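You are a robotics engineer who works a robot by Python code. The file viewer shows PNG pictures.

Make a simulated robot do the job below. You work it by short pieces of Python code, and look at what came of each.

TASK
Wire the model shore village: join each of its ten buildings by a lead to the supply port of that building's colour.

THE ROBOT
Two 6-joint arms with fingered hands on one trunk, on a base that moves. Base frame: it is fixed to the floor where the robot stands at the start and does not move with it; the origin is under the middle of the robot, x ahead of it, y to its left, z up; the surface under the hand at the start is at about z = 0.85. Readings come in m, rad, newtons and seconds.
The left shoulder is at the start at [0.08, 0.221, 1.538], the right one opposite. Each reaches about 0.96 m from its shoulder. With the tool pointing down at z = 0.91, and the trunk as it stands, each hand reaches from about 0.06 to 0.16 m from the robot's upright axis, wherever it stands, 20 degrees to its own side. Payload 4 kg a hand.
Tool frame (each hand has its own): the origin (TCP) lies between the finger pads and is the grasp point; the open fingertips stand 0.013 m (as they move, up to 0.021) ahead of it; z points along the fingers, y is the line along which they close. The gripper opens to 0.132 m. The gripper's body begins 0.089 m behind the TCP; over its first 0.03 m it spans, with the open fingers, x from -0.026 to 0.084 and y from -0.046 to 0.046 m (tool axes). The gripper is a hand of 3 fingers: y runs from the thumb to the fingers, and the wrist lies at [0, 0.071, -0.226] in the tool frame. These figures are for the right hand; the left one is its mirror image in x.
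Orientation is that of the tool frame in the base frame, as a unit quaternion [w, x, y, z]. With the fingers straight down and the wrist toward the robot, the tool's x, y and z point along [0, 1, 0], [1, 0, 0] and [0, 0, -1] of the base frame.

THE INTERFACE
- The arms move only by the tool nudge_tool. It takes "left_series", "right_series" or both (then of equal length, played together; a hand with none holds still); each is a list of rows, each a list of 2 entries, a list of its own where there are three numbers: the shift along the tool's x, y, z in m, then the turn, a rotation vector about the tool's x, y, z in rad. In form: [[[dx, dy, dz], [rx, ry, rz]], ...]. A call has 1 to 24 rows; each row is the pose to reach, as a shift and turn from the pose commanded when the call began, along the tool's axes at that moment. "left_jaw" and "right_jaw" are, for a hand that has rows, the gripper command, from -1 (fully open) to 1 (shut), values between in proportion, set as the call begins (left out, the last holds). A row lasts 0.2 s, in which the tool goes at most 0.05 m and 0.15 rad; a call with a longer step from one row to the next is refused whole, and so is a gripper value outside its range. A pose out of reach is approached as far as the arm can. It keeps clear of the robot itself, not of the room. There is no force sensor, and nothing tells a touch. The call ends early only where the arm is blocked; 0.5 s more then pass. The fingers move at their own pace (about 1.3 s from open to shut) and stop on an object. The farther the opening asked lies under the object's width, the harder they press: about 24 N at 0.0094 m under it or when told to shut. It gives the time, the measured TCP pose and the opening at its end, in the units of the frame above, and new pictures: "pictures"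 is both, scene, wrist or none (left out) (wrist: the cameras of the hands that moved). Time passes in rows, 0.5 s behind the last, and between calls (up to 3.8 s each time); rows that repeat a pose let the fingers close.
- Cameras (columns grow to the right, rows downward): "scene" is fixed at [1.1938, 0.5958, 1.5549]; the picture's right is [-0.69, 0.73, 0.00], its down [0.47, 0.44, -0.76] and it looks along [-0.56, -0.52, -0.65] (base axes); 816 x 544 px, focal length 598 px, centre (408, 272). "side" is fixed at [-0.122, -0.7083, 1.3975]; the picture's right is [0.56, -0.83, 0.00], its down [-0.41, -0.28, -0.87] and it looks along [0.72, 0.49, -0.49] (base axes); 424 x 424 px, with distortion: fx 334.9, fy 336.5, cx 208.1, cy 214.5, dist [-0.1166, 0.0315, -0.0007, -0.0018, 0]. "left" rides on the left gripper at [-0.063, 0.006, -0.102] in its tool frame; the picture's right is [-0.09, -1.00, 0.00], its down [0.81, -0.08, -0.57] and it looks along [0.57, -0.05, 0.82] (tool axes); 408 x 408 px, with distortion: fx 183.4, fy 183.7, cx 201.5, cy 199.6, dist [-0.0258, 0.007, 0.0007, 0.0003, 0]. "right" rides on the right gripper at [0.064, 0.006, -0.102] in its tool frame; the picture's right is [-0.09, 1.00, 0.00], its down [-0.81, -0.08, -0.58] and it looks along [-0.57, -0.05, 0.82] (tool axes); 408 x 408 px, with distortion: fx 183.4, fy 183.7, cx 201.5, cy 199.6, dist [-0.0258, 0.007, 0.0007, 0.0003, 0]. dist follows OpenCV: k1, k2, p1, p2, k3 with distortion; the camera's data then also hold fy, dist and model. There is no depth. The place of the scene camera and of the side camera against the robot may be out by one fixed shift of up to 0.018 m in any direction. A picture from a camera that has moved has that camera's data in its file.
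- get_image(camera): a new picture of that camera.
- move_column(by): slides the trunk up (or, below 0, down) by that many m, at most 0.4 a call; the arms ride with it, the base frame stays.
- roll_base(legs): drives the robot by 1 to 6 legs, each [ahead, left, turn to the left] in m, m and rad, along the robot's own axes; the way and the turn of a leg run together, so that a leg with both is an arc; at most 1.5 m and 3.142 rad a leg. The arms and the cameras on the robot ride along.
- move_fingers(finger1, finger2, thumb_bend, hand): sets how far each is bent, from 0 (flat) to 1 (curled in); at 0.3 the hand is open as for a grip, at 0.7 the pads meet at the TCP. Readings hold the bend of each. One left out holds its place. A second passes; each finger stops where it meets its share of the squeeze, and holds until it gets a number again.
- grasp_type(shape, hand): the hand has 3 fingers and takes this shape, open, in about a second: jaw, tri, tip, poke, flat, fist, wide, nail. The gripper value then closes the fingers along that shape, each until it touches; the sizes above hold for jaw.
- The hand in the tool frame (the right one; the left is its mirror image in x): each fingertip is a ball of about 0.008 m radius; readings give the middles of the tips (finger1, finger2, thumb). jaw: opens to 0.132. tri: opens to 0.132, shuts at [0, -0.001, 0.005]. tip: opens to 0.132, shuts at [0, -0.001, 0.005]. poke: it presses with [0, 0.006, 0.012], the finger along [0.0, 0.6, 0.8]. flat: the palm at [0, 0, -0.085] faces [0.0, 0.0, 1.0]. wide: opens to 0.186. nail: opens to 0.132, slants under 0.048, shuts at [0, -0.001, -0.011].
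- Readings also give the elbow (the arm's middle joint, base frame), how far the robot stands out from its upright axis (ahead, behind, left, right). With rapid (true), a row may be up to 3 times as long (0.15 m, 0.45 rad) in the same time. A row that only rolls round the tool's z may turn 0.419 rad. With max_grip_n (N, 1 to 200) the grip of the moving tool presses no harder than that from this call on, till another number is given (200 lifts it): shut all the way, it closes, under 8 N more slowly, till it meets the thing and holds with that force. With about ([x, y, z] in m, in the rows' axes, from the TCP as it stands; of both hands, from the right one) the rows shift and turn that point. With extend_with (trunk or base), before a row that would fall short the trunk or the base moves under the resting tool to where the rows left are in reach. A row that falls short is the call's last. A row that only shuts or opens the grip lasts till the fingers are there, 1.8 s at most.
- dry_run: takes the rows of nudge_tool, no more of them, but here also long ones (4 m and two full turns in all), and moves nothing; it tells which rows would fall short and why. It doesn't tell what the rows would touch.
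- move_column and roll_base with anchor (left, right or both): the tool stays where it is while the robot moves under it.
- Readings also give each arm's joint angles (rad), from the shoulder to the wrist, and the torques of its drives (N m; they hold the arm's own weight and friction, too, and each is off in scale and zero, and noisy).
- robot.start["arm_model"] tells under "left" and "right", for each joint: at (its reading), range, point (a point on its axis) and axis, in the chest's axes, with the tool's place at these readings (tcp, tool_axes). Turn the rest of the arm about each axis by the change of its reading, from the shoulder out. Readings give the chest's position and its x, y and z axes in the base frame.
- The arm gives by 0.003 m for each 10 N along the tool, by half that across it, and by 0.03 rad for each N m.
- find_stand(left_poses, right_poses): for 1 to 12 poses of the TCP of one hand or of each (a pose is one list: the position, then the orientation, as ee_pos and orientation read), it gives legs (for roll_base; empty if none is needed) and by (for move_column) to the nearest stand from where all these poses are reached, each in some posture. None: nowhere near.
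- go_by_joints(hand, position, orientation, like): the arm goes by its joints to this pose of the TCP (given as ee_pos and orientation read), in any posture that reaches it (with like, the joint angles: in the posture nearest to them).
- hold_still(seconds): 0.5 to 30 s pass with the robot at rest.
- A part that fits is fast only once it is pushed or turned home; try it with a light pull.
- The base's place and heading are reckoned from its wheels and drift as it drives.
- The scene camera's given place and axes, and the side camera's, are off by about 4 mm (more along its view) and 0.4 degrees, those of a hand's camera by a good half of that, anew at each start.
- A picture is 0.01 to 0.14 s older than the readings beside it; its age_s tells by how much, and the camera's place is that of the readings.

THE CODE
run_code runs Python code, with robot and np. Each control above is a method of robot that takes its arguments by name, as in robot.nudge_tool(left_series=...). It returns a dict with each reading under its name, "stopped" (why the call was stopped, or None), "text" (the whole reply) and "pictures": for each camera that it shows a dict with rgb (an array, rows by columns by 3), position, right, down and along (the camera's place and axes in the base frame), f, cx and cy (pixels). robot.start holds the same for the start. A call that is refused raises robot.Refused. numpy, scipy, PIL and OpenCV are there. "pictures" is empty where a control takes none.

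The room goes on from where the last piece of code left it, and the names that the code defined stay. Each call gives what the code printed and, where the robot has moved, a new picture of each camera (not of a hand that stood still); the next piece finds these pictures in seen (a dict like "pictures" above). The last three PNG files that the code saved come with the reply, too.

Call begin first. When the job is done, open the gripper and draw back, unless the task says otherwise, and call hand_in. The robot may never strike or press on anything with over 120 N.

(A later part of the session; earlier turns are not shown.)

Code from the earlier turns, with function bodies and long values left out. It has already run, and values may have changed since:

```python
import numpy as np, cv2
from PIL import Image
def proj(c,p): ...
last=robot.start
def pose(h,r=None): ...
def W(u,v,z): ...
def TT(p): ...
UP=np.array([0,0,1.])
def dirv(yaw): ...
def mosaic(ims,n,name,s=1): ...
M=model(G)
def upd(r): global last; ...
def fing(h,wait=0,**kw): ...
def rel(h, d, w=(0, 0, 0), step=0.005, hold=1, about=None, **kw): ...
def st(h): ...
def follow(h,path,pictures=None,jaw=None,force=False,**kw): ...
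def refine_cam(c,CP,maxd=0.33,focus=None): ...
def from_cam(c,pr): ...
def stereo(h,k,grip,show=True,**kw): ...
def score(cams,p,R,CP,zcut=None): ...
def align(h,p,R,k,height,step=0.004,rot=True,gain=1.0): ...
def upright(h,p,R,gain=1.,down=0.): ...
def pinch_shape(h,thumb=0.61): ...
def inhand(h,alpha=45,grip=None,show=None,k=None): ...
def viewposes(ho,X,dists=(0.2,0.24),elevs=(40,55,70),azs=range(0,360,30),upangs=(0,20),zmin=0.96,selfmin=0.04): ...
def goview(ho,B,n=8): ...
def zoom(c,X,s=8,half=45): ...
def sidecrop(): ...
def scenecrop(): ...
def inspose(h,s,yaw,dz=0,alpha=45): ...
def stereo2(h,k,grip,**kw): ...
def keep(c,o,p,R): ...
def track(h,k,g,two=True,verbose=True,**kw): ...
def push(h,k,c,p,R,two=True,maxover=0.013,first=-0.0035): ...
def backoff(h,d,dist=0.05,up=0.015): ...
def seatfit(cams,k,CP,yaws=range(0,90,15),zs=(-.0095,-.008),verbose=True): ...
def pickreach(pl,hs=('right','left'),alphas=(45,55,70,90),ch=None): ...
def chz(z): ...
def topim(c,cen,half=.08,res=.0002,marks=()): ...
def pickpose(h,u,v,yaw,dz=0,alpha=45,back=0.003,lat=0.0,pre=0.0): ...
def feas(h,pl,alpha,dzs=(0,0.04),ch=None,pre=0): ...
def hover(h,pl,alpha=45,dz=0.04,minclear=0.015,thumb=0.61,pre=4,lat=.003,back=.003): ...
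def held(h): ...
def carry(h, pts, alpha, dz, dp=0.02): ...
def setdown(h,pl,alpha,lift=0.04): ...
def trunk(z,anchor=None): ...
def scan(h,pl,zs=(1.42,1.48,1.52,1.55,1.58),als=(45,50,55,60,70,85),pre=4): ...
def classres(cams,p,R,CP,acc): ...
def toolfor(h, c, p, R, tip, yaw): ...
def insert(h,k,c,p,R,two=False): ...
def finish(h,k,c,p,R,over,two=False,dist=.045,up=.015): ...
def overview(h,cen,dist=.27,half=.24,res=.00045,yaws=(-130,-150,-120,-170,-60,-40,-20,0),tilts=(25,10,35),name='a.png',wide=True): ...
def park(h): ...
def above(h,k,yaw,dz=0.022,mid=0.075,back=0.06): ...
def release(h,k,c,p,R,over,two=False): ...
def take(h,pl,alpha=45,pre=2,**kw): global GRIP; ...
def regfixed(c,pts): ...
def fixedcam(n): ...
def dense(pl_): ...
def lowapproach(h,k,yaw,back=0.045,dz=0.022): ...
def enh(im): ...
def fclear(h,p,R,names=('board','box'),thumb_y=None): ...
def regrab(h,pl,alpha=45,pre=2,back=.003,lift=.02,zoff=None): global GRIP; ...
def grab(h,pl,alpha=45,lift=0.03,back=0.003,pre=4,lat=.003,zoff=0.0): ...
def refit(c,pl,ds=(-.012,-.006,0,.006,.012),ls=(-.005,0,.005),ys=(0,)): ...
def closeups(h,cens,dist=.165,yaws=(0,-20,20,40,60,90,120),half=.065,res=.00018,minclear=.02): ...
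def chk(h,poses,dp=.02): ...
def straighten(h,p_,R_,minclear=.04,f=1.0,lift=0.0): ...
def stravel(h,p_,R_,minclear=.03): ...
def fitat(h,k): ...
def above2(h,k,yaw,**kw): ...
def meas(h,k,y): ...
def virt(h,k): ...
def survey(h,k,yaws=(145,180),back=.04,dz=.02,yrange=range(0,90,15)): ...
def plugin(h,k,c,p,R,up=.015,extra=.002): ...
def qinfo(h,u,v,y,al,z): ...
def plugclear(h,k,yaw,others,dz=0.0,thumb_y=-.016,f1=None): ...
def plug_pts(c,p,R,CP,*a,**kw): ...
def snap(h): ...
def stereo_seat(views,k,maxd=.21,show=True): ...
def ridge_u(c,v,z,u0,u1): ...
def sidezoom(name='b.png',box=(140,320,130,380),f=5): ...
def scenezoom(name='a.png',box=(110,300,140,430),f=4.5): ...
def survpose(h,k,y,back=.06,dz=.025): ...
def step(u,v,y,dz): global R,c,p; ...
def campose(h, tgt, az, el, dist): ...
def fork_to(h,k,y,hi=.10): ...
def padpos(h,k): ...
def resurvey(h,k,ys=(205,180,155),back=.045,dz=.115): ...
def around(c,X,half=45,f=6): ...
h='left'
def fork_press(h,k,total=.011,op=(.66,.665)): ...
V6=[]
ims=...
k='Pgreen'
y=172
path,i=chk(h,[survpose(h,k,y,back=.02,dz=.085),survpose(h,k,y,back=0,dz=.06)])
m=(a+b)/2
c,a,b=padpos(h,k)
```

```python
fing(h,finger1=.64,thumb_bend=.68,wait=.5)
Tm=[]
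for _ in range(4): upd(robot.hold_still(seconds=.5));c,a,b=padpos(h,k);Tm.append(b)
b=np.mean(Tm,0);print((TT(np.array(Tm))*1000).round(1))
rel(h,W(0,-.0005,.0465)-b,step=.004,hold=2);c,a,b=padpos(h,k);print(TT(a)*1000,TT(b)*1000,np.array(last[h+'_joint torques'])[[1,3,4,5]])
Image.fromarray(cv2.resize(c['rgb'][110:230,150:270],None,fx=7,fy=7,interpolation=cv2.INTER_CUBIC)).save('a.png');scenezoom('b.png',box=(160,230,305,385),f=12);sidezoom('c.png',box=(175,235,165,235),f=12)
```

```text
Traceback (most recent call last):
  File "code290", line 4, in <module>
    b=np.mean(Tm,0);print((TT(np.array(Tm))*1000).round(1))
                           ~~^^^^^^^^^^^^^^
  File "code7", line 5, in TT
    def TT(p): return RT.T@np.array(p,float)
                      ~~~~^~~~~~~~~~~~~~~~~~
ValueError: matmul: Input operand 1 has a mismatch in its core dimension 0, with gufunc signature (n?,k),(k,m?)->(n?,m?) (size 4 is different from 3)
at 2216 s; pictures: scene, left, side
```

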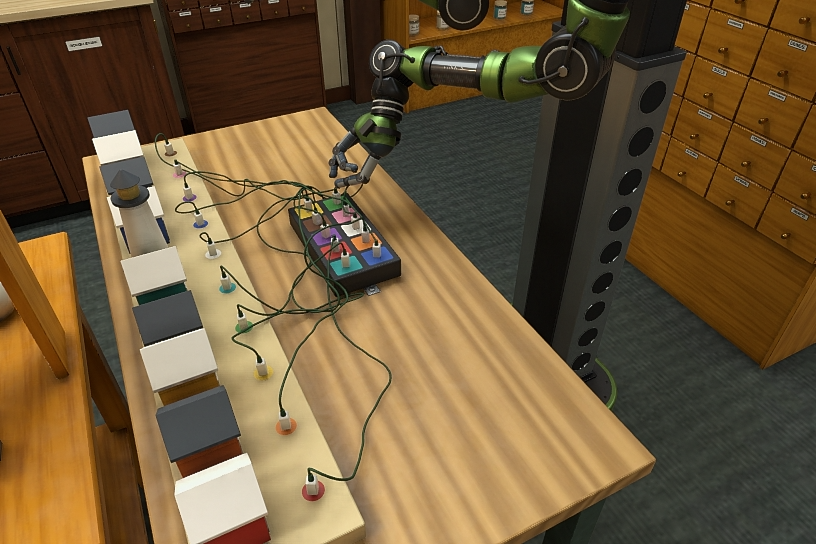

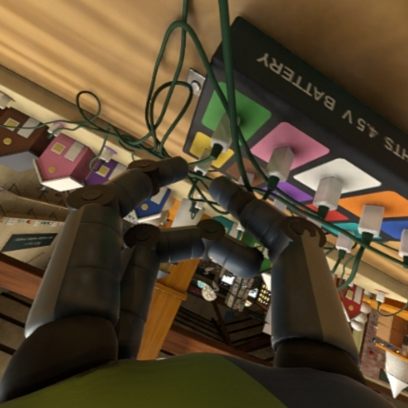

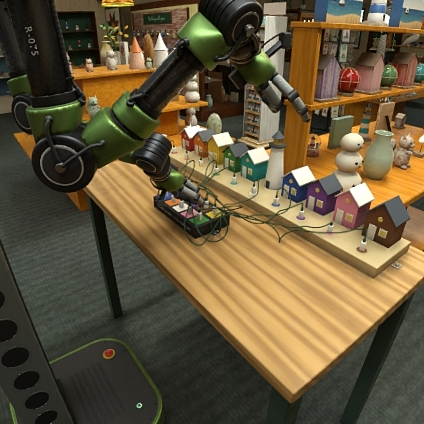

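```python
print([(TT(t)*1000).round(1).tolist() for t in Tm])
rel(h,W(0,-.0005,.0465)-b,step=.004,hold=2);c,a,b=padpos(h,k);print(TT(a)*1000,TT(b)*1000,np.array(last[h+'_joint torques'])[[1,3,4,5]])
Image.fromarray(cv2.resize(c['rgb'][110:230,150:270],None,fx=7,fy=7,interpolation=cv2.INTER_CUBIC)).save('a.png');scenezoom('b.png',box=(160,230,305,385),f=12);sidezoom('c.png',box=(175,235,165,235),f=12)
```

```text
[[-0.1, 15.2, 52.4], [-0.1, 15.3, 52.5], [-0.1, 15.2, 52.5], [-0.1, 15.2, 52.5]]
[ -2.4441 -34.3382  48.5179] [ 0.4768 -0.5461 45.5889] [12.75  5.95 -0.57  0.09]
at 2218 s; pictures: scene, left, side, a.png, b.png, c.png
```

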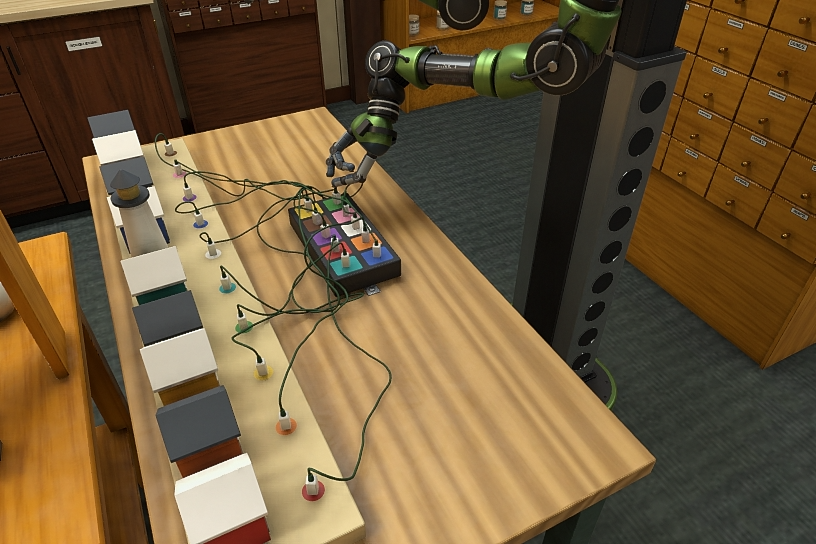

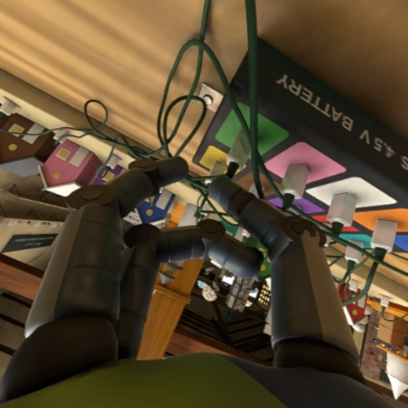

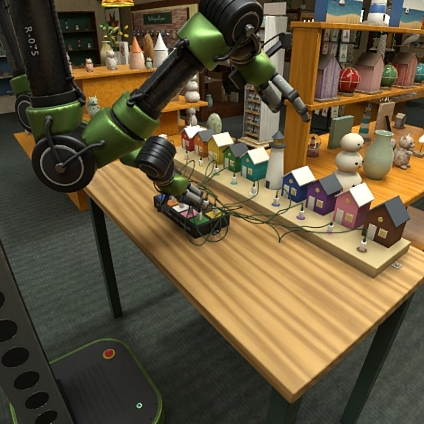

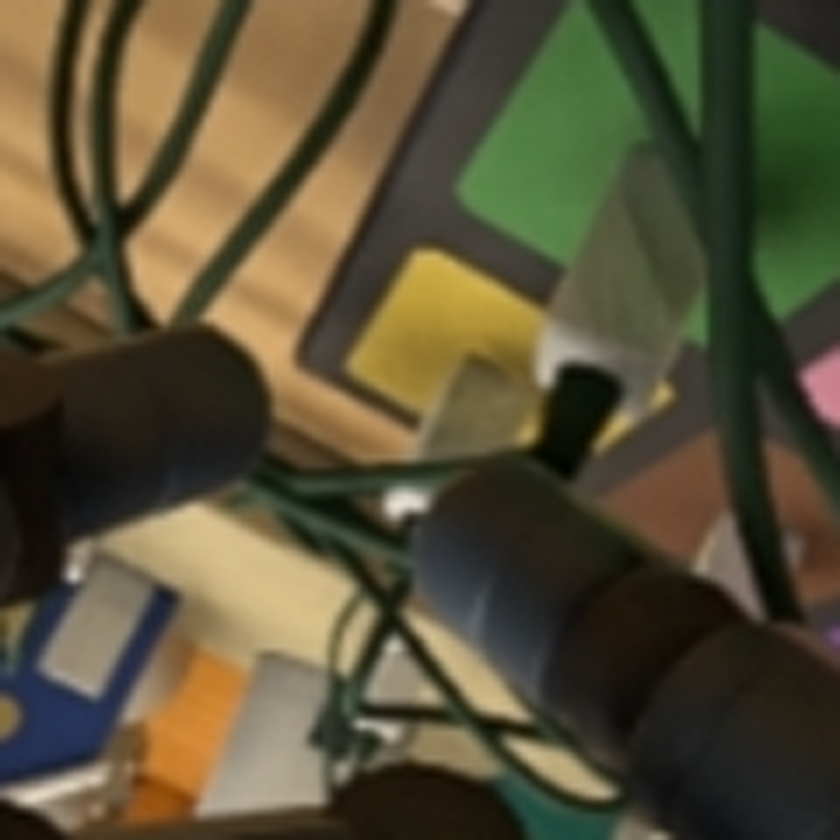

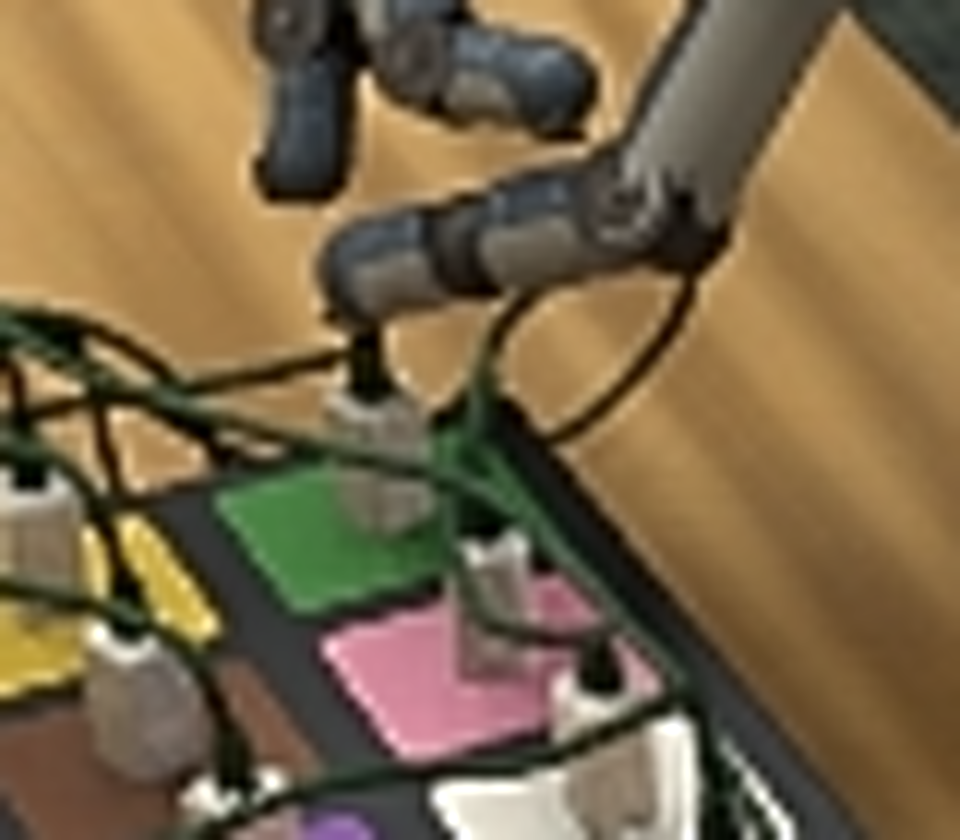

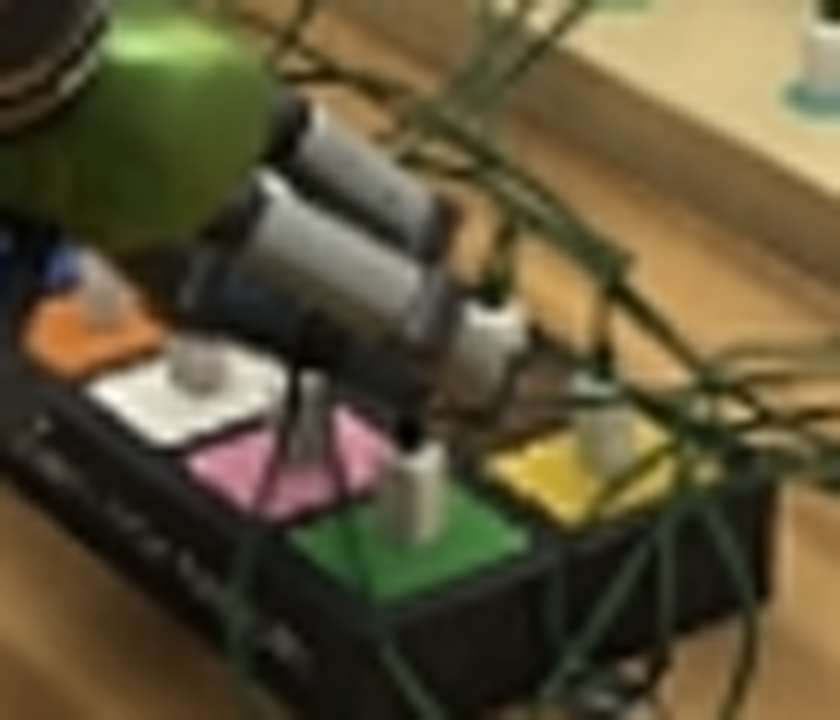

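```python
ims=[];tot=0;t0=np.array(last[h+'_joint torques'])
for s in(.004,.003,.002):
    rel(h,-UP*s,step=.002,hold=2);tot+=s;c,a,b=padpos(h,k);tq=np.array(last[h+'_joint torques']);print((TT(b)*1000).round(1),tq[[1,3,4,5]]);ims.append(c)
    if np.linalg.norm(b[:2])>.005 or t0[3]-tq[3]>5: break
rel(h,UP*(tot+.003),step=.003);rel(h,UP*.03,step=.01)
mosaic([cv2.resize(c['rgb'][120:220,170:270],None,fx=4,fy=4,interpolation=cv2.INTER_CUBIC) for c in ims],len(ims),'b.png')
fing(h,finger1=.5,thumb_bend=.5);V7=[]
for kk,y,bk,dz in (('Pgreen',170,.06,.08),('Pgreen',150,.065,.075),('Ppink',130,.07,.06),('Ppink',150,.07,.06),('Ppink',175,.065,.07),('Pwhite',180,.075,.055),('Pwhite',130,.07,.04)):
    P=survpose(h,kk,y,back=bk,dz=dz);path,i=chk(h,[P])
    if i['margin']>.05 and i['clear'][0]>.015 and i['self']>.02: follow(h,path+[path[-1]],force=True);V7.append(snap(h))
    else: print('skip',kk,y,i['margin'])
ims=[]
for kk in('Pwhite','Ppink','Pgreen'):
    o=stereo_seat(V7,kk,maxd=.225)
    if o: ims+=(o*4)[:4]
mosaic(ims,4,'a.png')
```

```text
[-0.4 -3.2 43.6] [ 9.74  3.55 -0.34 -0.47]
[-2.  -1.1 42.6] [ 7.81  3.55  0.   -0.42]
[ 0.3 -5.6 38.8] [11.21  5.36 -0.63 -0.1 ]
Pwhite   views 6 tip [ 0.95  0.12 -9.7 ] tilt [0.8 0.4] score 0.81 [-9.7, -9.6, -9.6, -9.6]
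Ppink    views 6 tip [ 0.99 -0.01 -9.68] tilt [ 1.6 -0.3] score 0.75 [-9.7, -9.7, -9.7, -9.6]
Pgreen   views 4 tip [ 1.55  0.3  -7.76] tilt [ 2.6 -2.5] score 0.55 [-7.8, -7.3, -7.6, -9.0]
at 2237 s; pictures: scene, left, side, b.png, a.png
```

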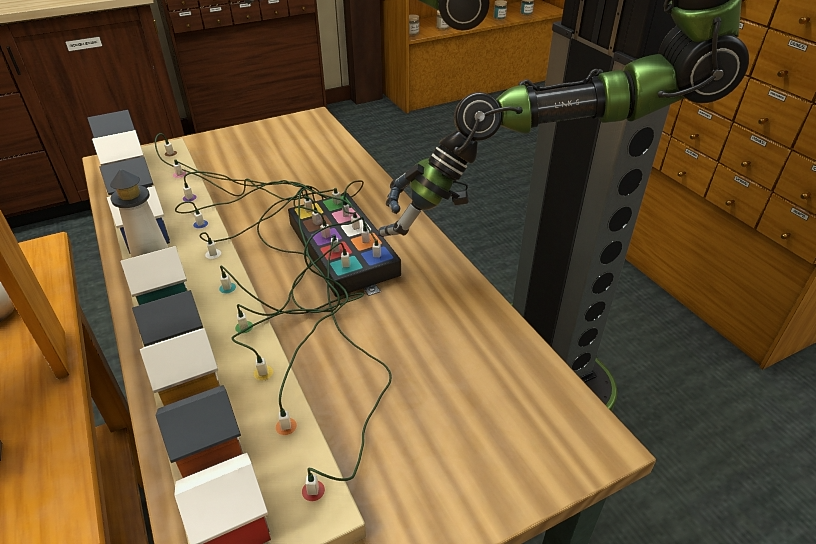

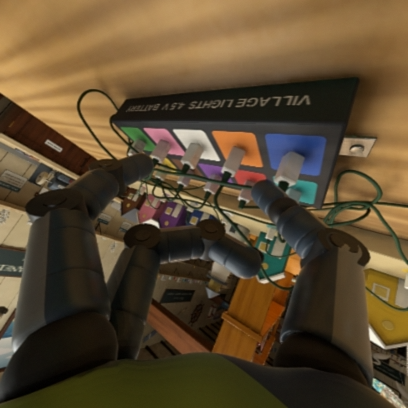

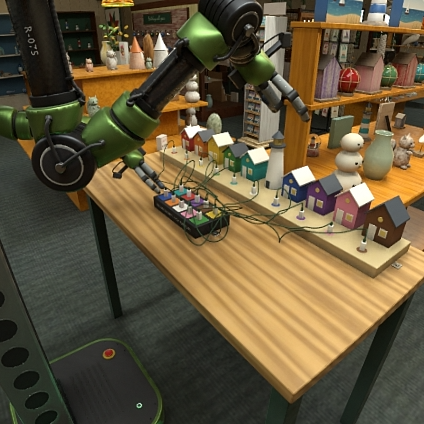

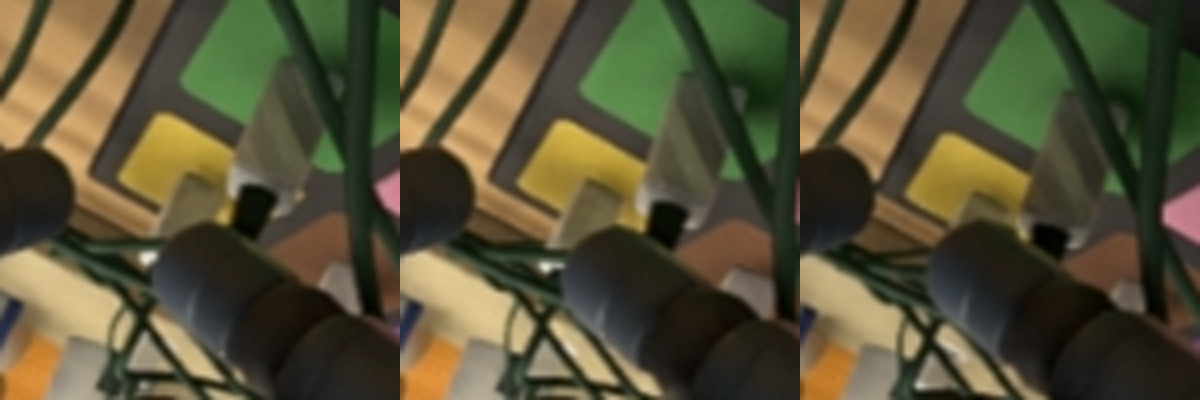

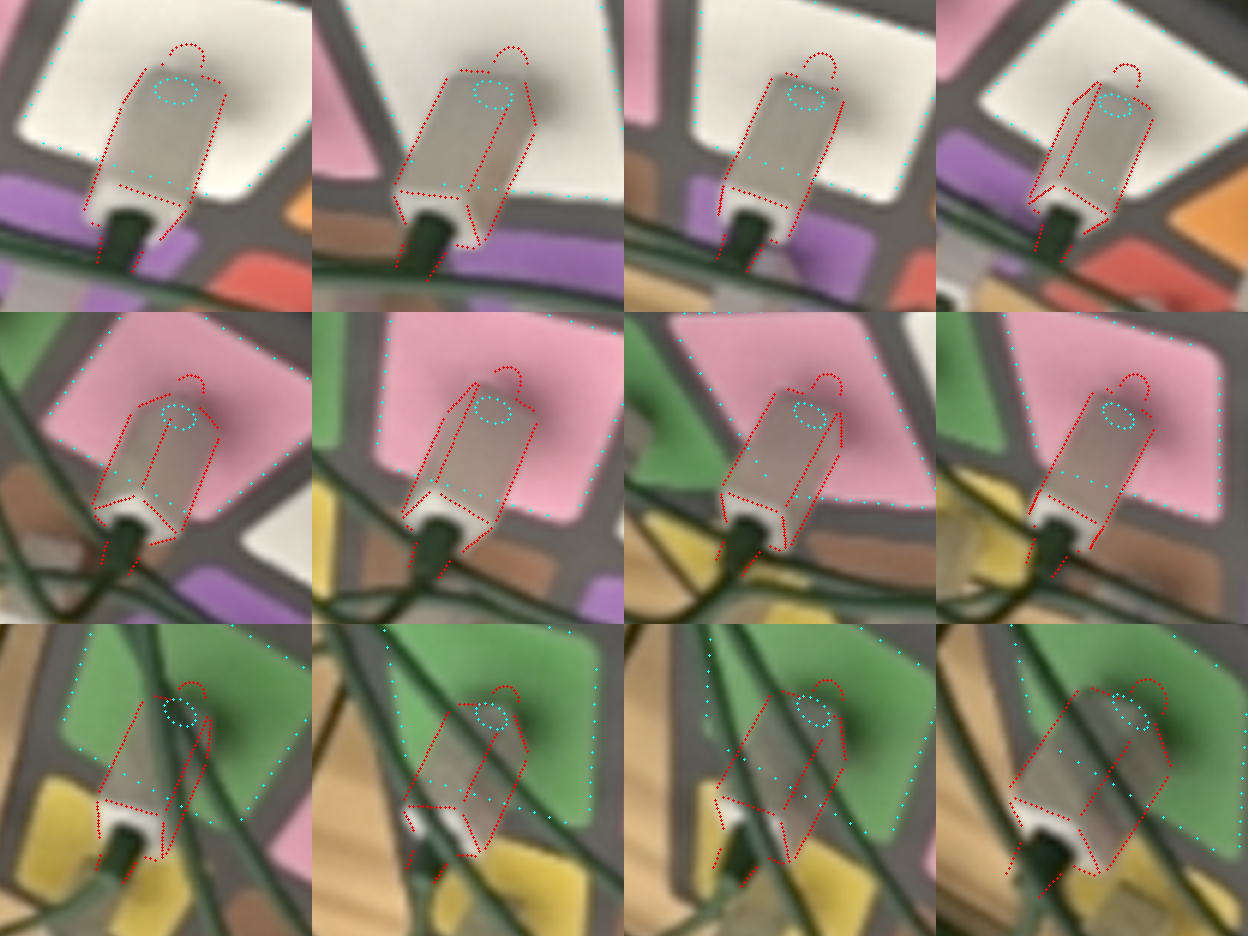

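```python
def flat_view(c,k,cen,az,half=.022,res=.00011):
    # resample onto the upright plane through the socket that faces azimuth az
    c=refine_cam(c,c['CP'],focus=k)[0];r=dirv(az-90);g=np.arange(-half,half,res)
    X=cen[None,None]+g[None,:,None]*r[None,None]+g[::-1,None,None]*UP[None,None]
    uv=proj(c,X.reshape(-1,3)).reshape(len(g),len(g),2).astype(np.float32)
    im=cv2.remap(c['rgb'],uv[...,0],uv[...,1],cv2.INTER_CUBIC);im=np.clip(im.astype(float)*1.5,0,255).astype(np.uint8)
    n=len(g)
    for z in(0,.024,.035): yy=int(n/2-(M[k][2]+z-cen[2])/res);cv2.line(im,(0,yy),(25,yy),(255,0,0),1);cv2.line(im,(n-25,yy),(n,yy),(255,0,0),1)
    cv2.line(im,(n//2,0),(n//2,18),(255,0,0),1);cv2.line(im,(n//2,n-18),(n//2,n),(255,0,0),1);return im
def az_of(c,k): d_=TT(M[k]-c['position']);return np.degrees(np.arctan2(d_[1],d_[0]))
cen=M['Pgreen']+UP*.016
pairs=[(V6[8],V7[0]),(V6[7],V7[1]),(V6[5],V7[3])]
mosaic([flat_view(p_[j],'Pgreen',cen,az_of(p_[0],'Pgreen'),half=.024,res=.00012) for j in(0,1) for p_ in pairs],3,'a.png')
```

```text
at 2237 s; pictures: a.png
```

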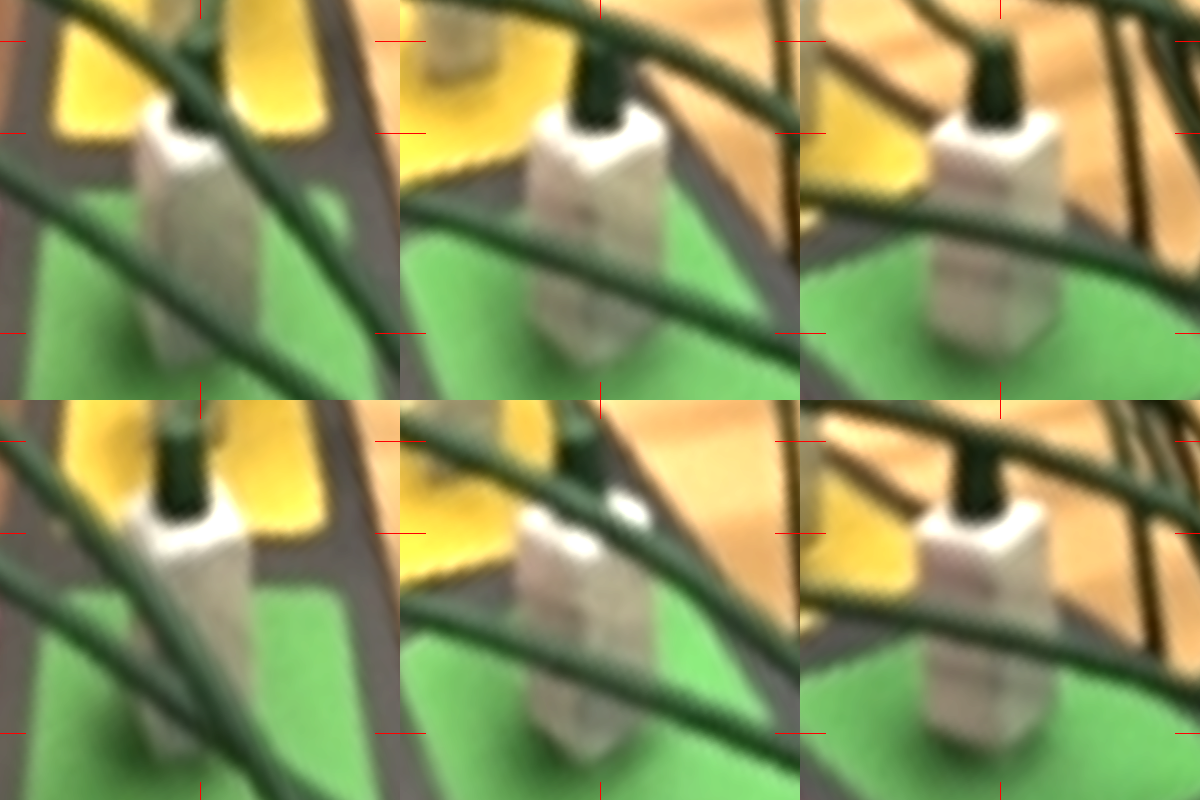

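```python
k='Pgreen';y=178
path,i=chk(h,[survpose(h,'Ppink',160,back=.06,dz=.09)]);follow(h,path+[path[-1]],force=True)
fing(h,finger1=.665,thumb_bend=.67)
print(plugclear(h,k,y,['Ppink','Pyellow'],dz=.012,thumb_y=-.016,f1=.016))
path,i=chk(h,[survpose(h,k,y,back=.02,dz=.085),survpose(h,k,y,back=0.003,dz=.05)]);print(i);assert i['margin']>.05 and i['self']>.02
follow(h,path+[path[-1]],force=True);c,a,b=padpos(h,k);print(TT(a)*1000,TT(b)*1000)
m=(a+b)/2;rel(h,W(-.002,0,.046)-m,step=.006,hold=2);c,a,b=padpos(h,k);print(TT(a)*1000,TT(b)*1000)
m=(a+b)/2;rel(h,W(-.0015,0.0005,.0335)-m,step=.004,hold=2);c,a,b=padpos(h,k);print(TT(a)*1000,TT(b)*1000,np.array(last[h+'_joint torques'])[[1,3,4,5]])
Image.fromarray(cv2.resize(c['rgb'][100:250,134:304],None,fx=6,fy=6,interpolation=cv2.INTER_CUBIC)).save('a.png');scenezoom('b.png',box=(160,230,305,385),f=12)
```

```text
{'Ppink': 9.0, 'Pyellow': 45.8}
{'margin': 0.142, 'jump': 0.103, 'err': 0.0, 'q': array([-1.0162,  0.1432,  0.    ,  1.3421, -0.6368, -1.7548,  0.0807]), 'clear': (0.0549, 'box', 2), 'self': 0.066}
[ -0.7667 -17.4492  65.7035] [-0.9891 14.411  62.5541]
[ -1.9165 -15.8475  48.1903] [-2.1388 16.0127 45.0409]
[ -1.7589 -15.194   34.6932] [-1.9812 16.6662 31.5438] [11.56  5.74 -0.57 -0.03]
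at 2244 s; pictures: scene, left, side, a.png, b.png
```

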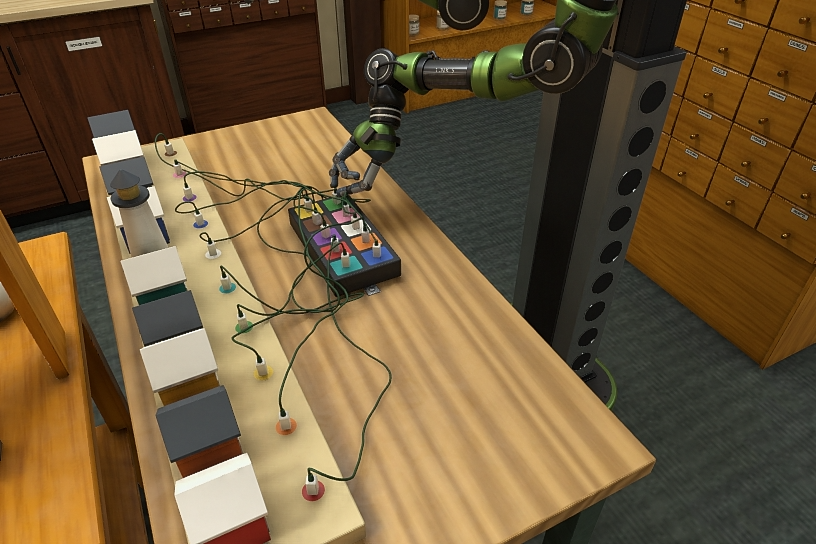

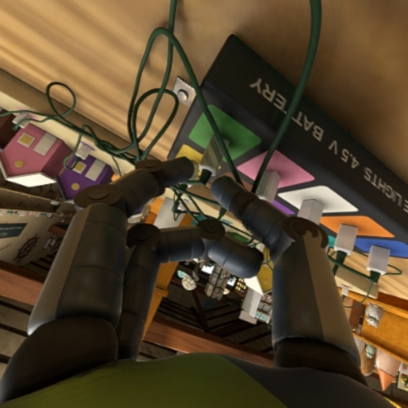

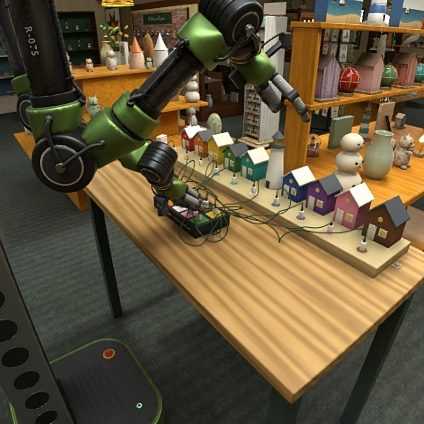

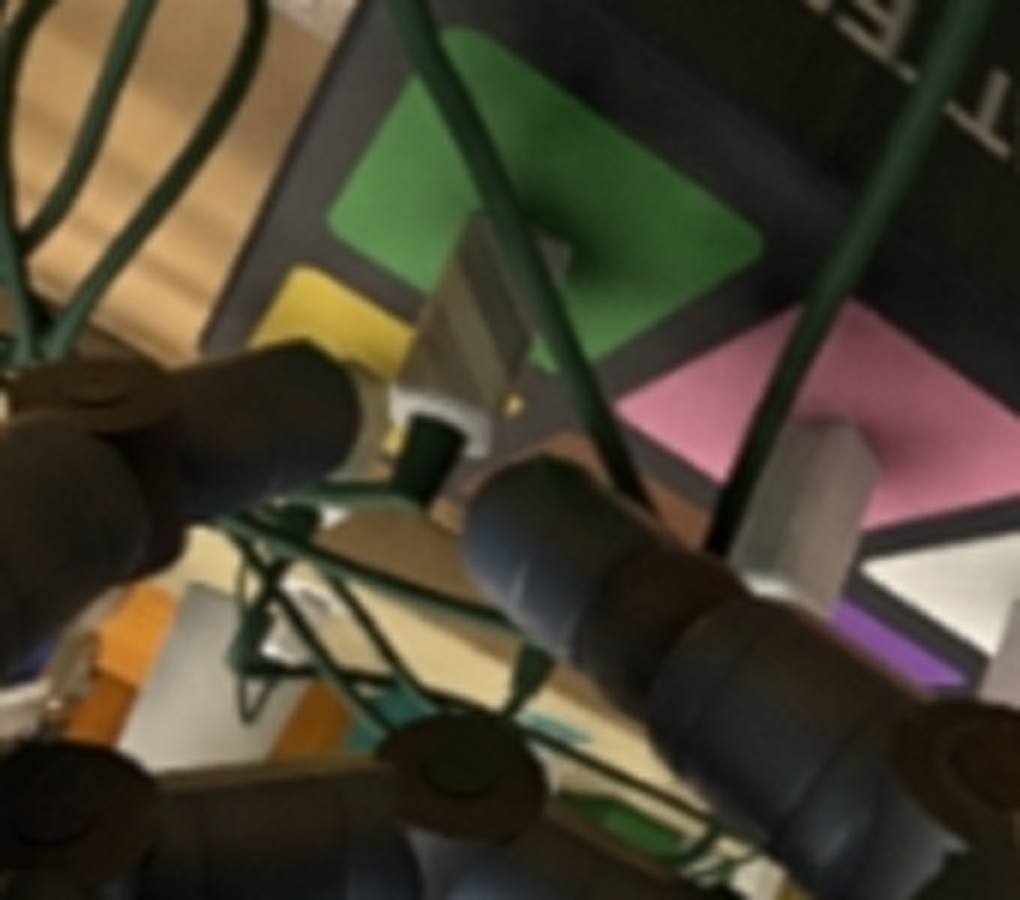

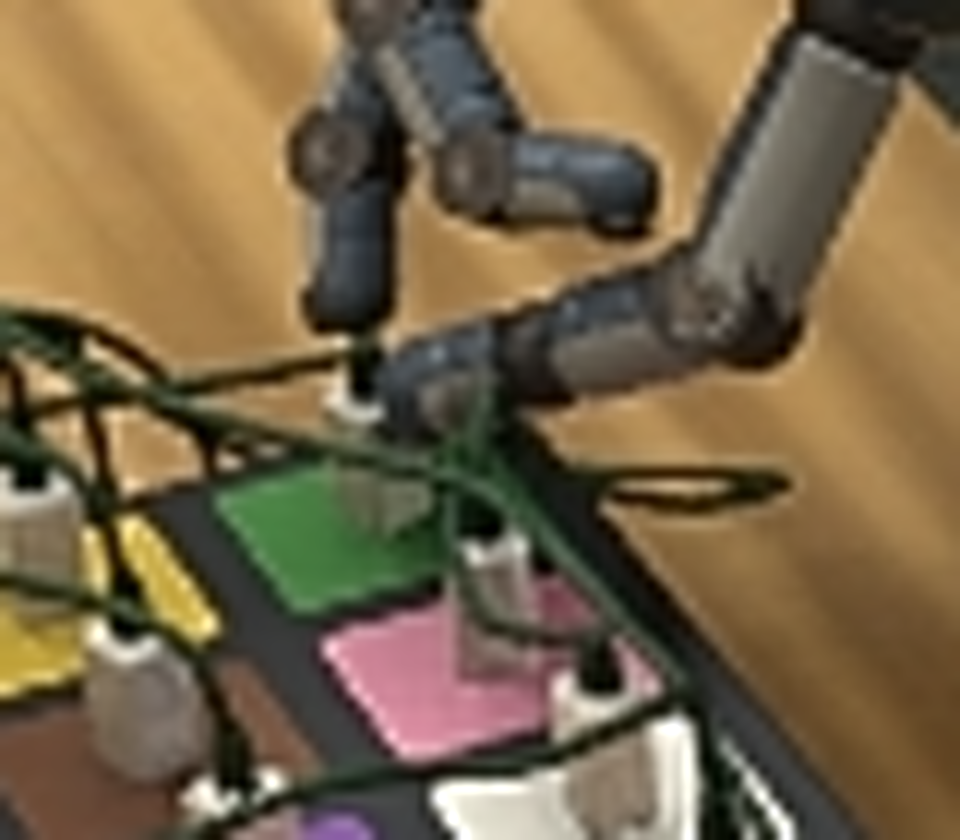

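```python
dd=fork_press(h,k,total=.009);c,a,b=padpos(h,k);print(TT(a)*1000,TT(b)*1000)
Image.fromarray(cv2.resize(c['rgb'][100:250,134:304],None,fx=6,fy=6,interpolation=cv2.INTER_CUBIC)).save('b.png')
```

```text
pads [-2.  -9.6 32.6] [-0.7 11.2 35.2] [12.22  5.79 -0.6   0.08]
pads [ -3.  -11.6  29.8] [-0.1  9.7 30.9] [ 8.79  3.27  0.08 -0.49]
pads [ -1.9 -12.   29.2] [-1.2  9.8 31.2] [ 6.1   1.06  0.78 -0.15]
pads [ -2.7 -11.8  29.2] [-2.2  8.4 32.4] [ 3.88 -0.38  1.38 -0.16]
[ -0.1417 -16.4721  31.1285] [-1.9861 16.4866 28.0586]
at 2254 s; pictures: scene, left, side, a.png, b.png
```

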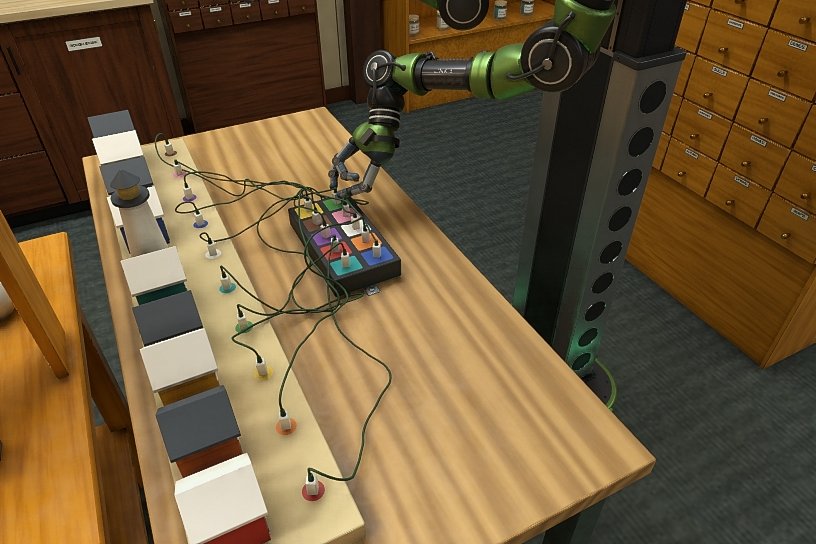

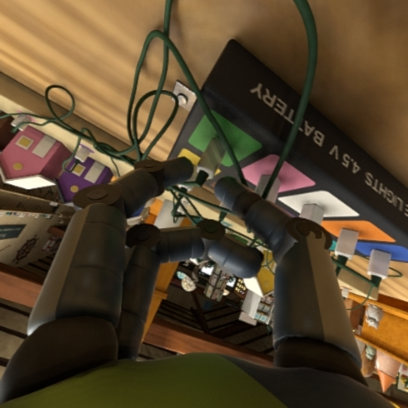

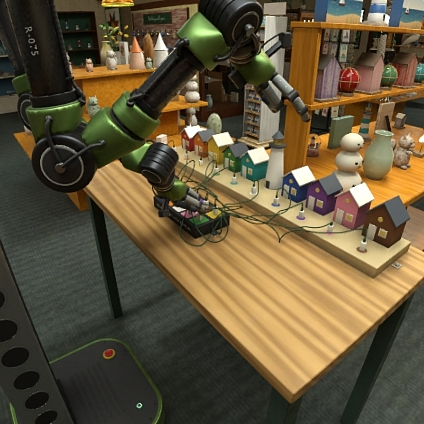

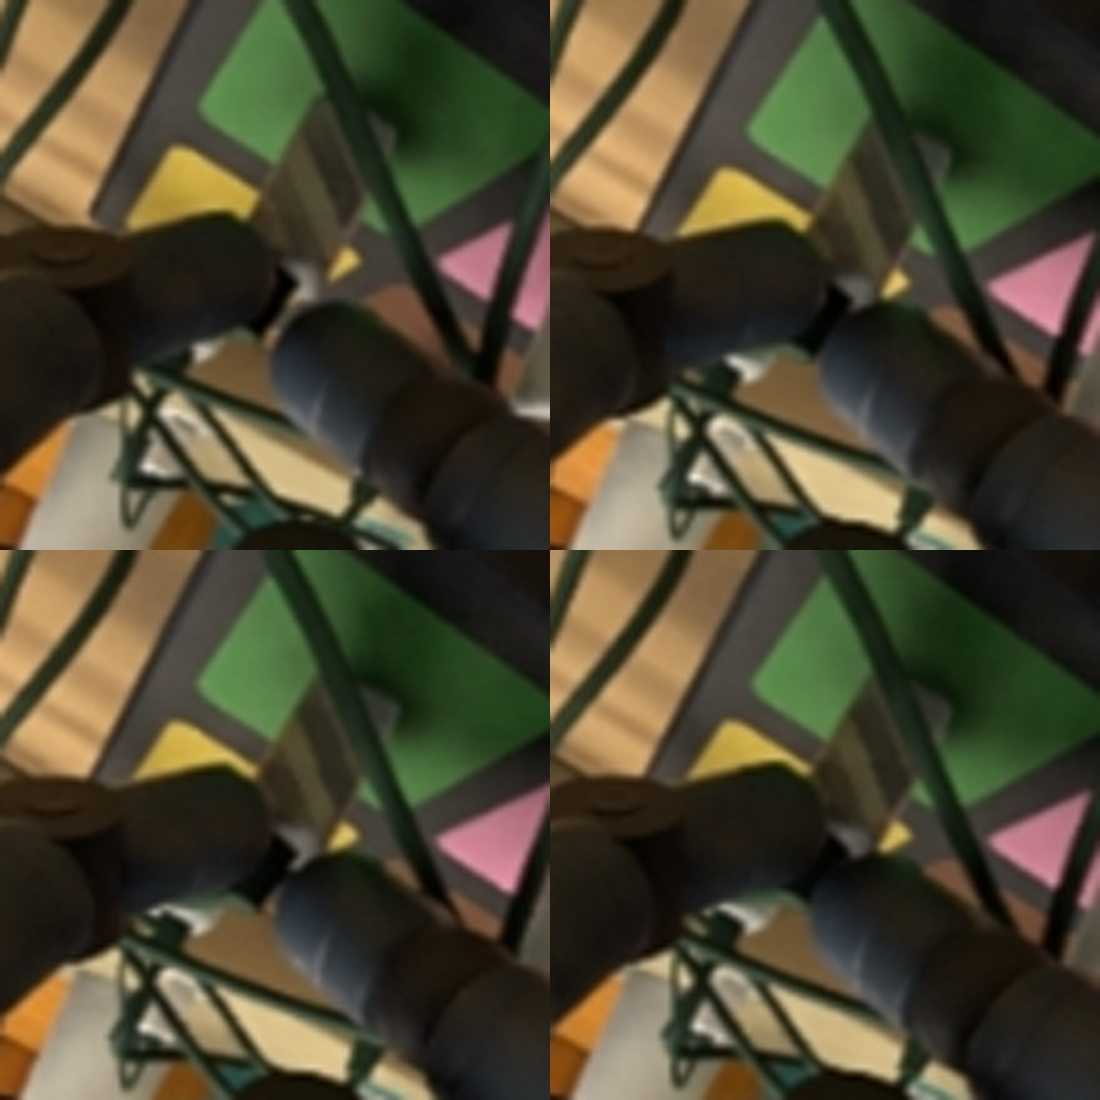

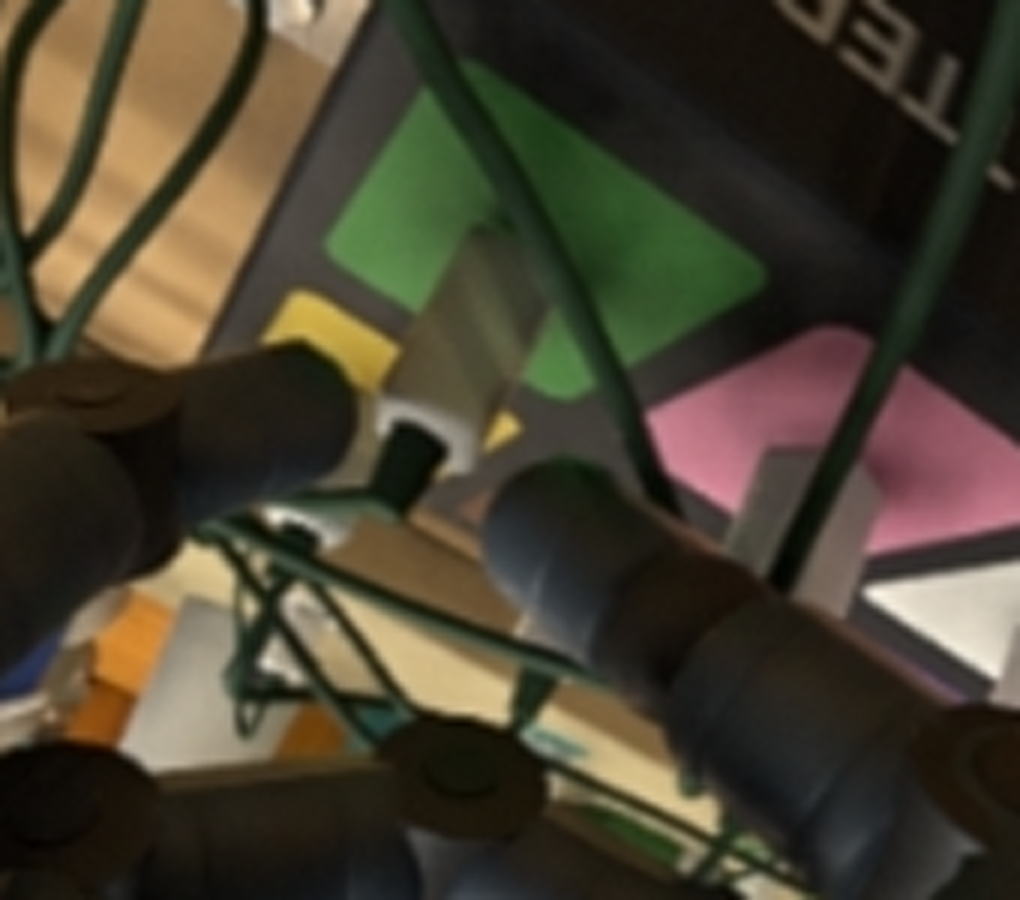

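```python
rel(h,UP*.02,step=.005);rel(h,UP*.03,step=.01);scenezoom('c.png',box=(150,260,290,420),f=8)
def near_survey():
    fing(h,finger1=.5,thumb_bend=.5);Vv=[]
    for kk,y,bk,dz in (('Pgreen',170,.06,.08),('Pgreen',150,.065,.075),('Ppink',130,.07,.06),('Ppink',150,.07,.06),('Ppink',175,.065,.07),('Pwhite',180,.075,.065),('Pwhite',130,.07,.055)):
        P=survpose(h,kk,y,back=bk,dz=dz);path,i=chk(h,[P])
        if i['margin']>.05 and i['clear'][0]>.015 and i['self']>.02: follow(h,path+[path[-1]],force=True);Vv.append(snap(h))
        else: print('skip',kk,y,i['margin'])
    return Vv
V8=near_survey();ims=[]
for kk in('Pwhite','Ppink','Pgreen'):
    o=stereo_seat(V8,kk,maxd=.225)
    if o: ims+=(o*4)[:4]
mosaic(ims[4:],4,'b.png')
pairs=[(V6[8],V8[0]),(V6[7],V8[1]),(V6[5],V8[3])]
mosaic([flat_view(p_[j],'Pgreen',cen,az_of(p_[0],'Pgreen'),half=.024,res=.00012) for j in(0,1) for p_ in pairs],3,'a.png')
```

```text
Pwhite   views 6 tip [ 1.33  0.08 -9.57] tilt [1.8 0.3] score 0.77 [-9.6, -9.7, -9.6, -9.5]
Ppink    views 6 tip [ 1.02  0.   -9.63] tilt [ 1.5 -0.5] score 0.77 [-9.6, -9.6, -9.6, -9.6]
Pgreen   views 3 tip [ 1.79  0.54 -8.94] tilt [2.5 2.3] score 0.66 [-8.9, -8.9, -8.9, -8.9]
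at 2268 s; pictures: scene, left, side, c.png, b.png, a.png
```

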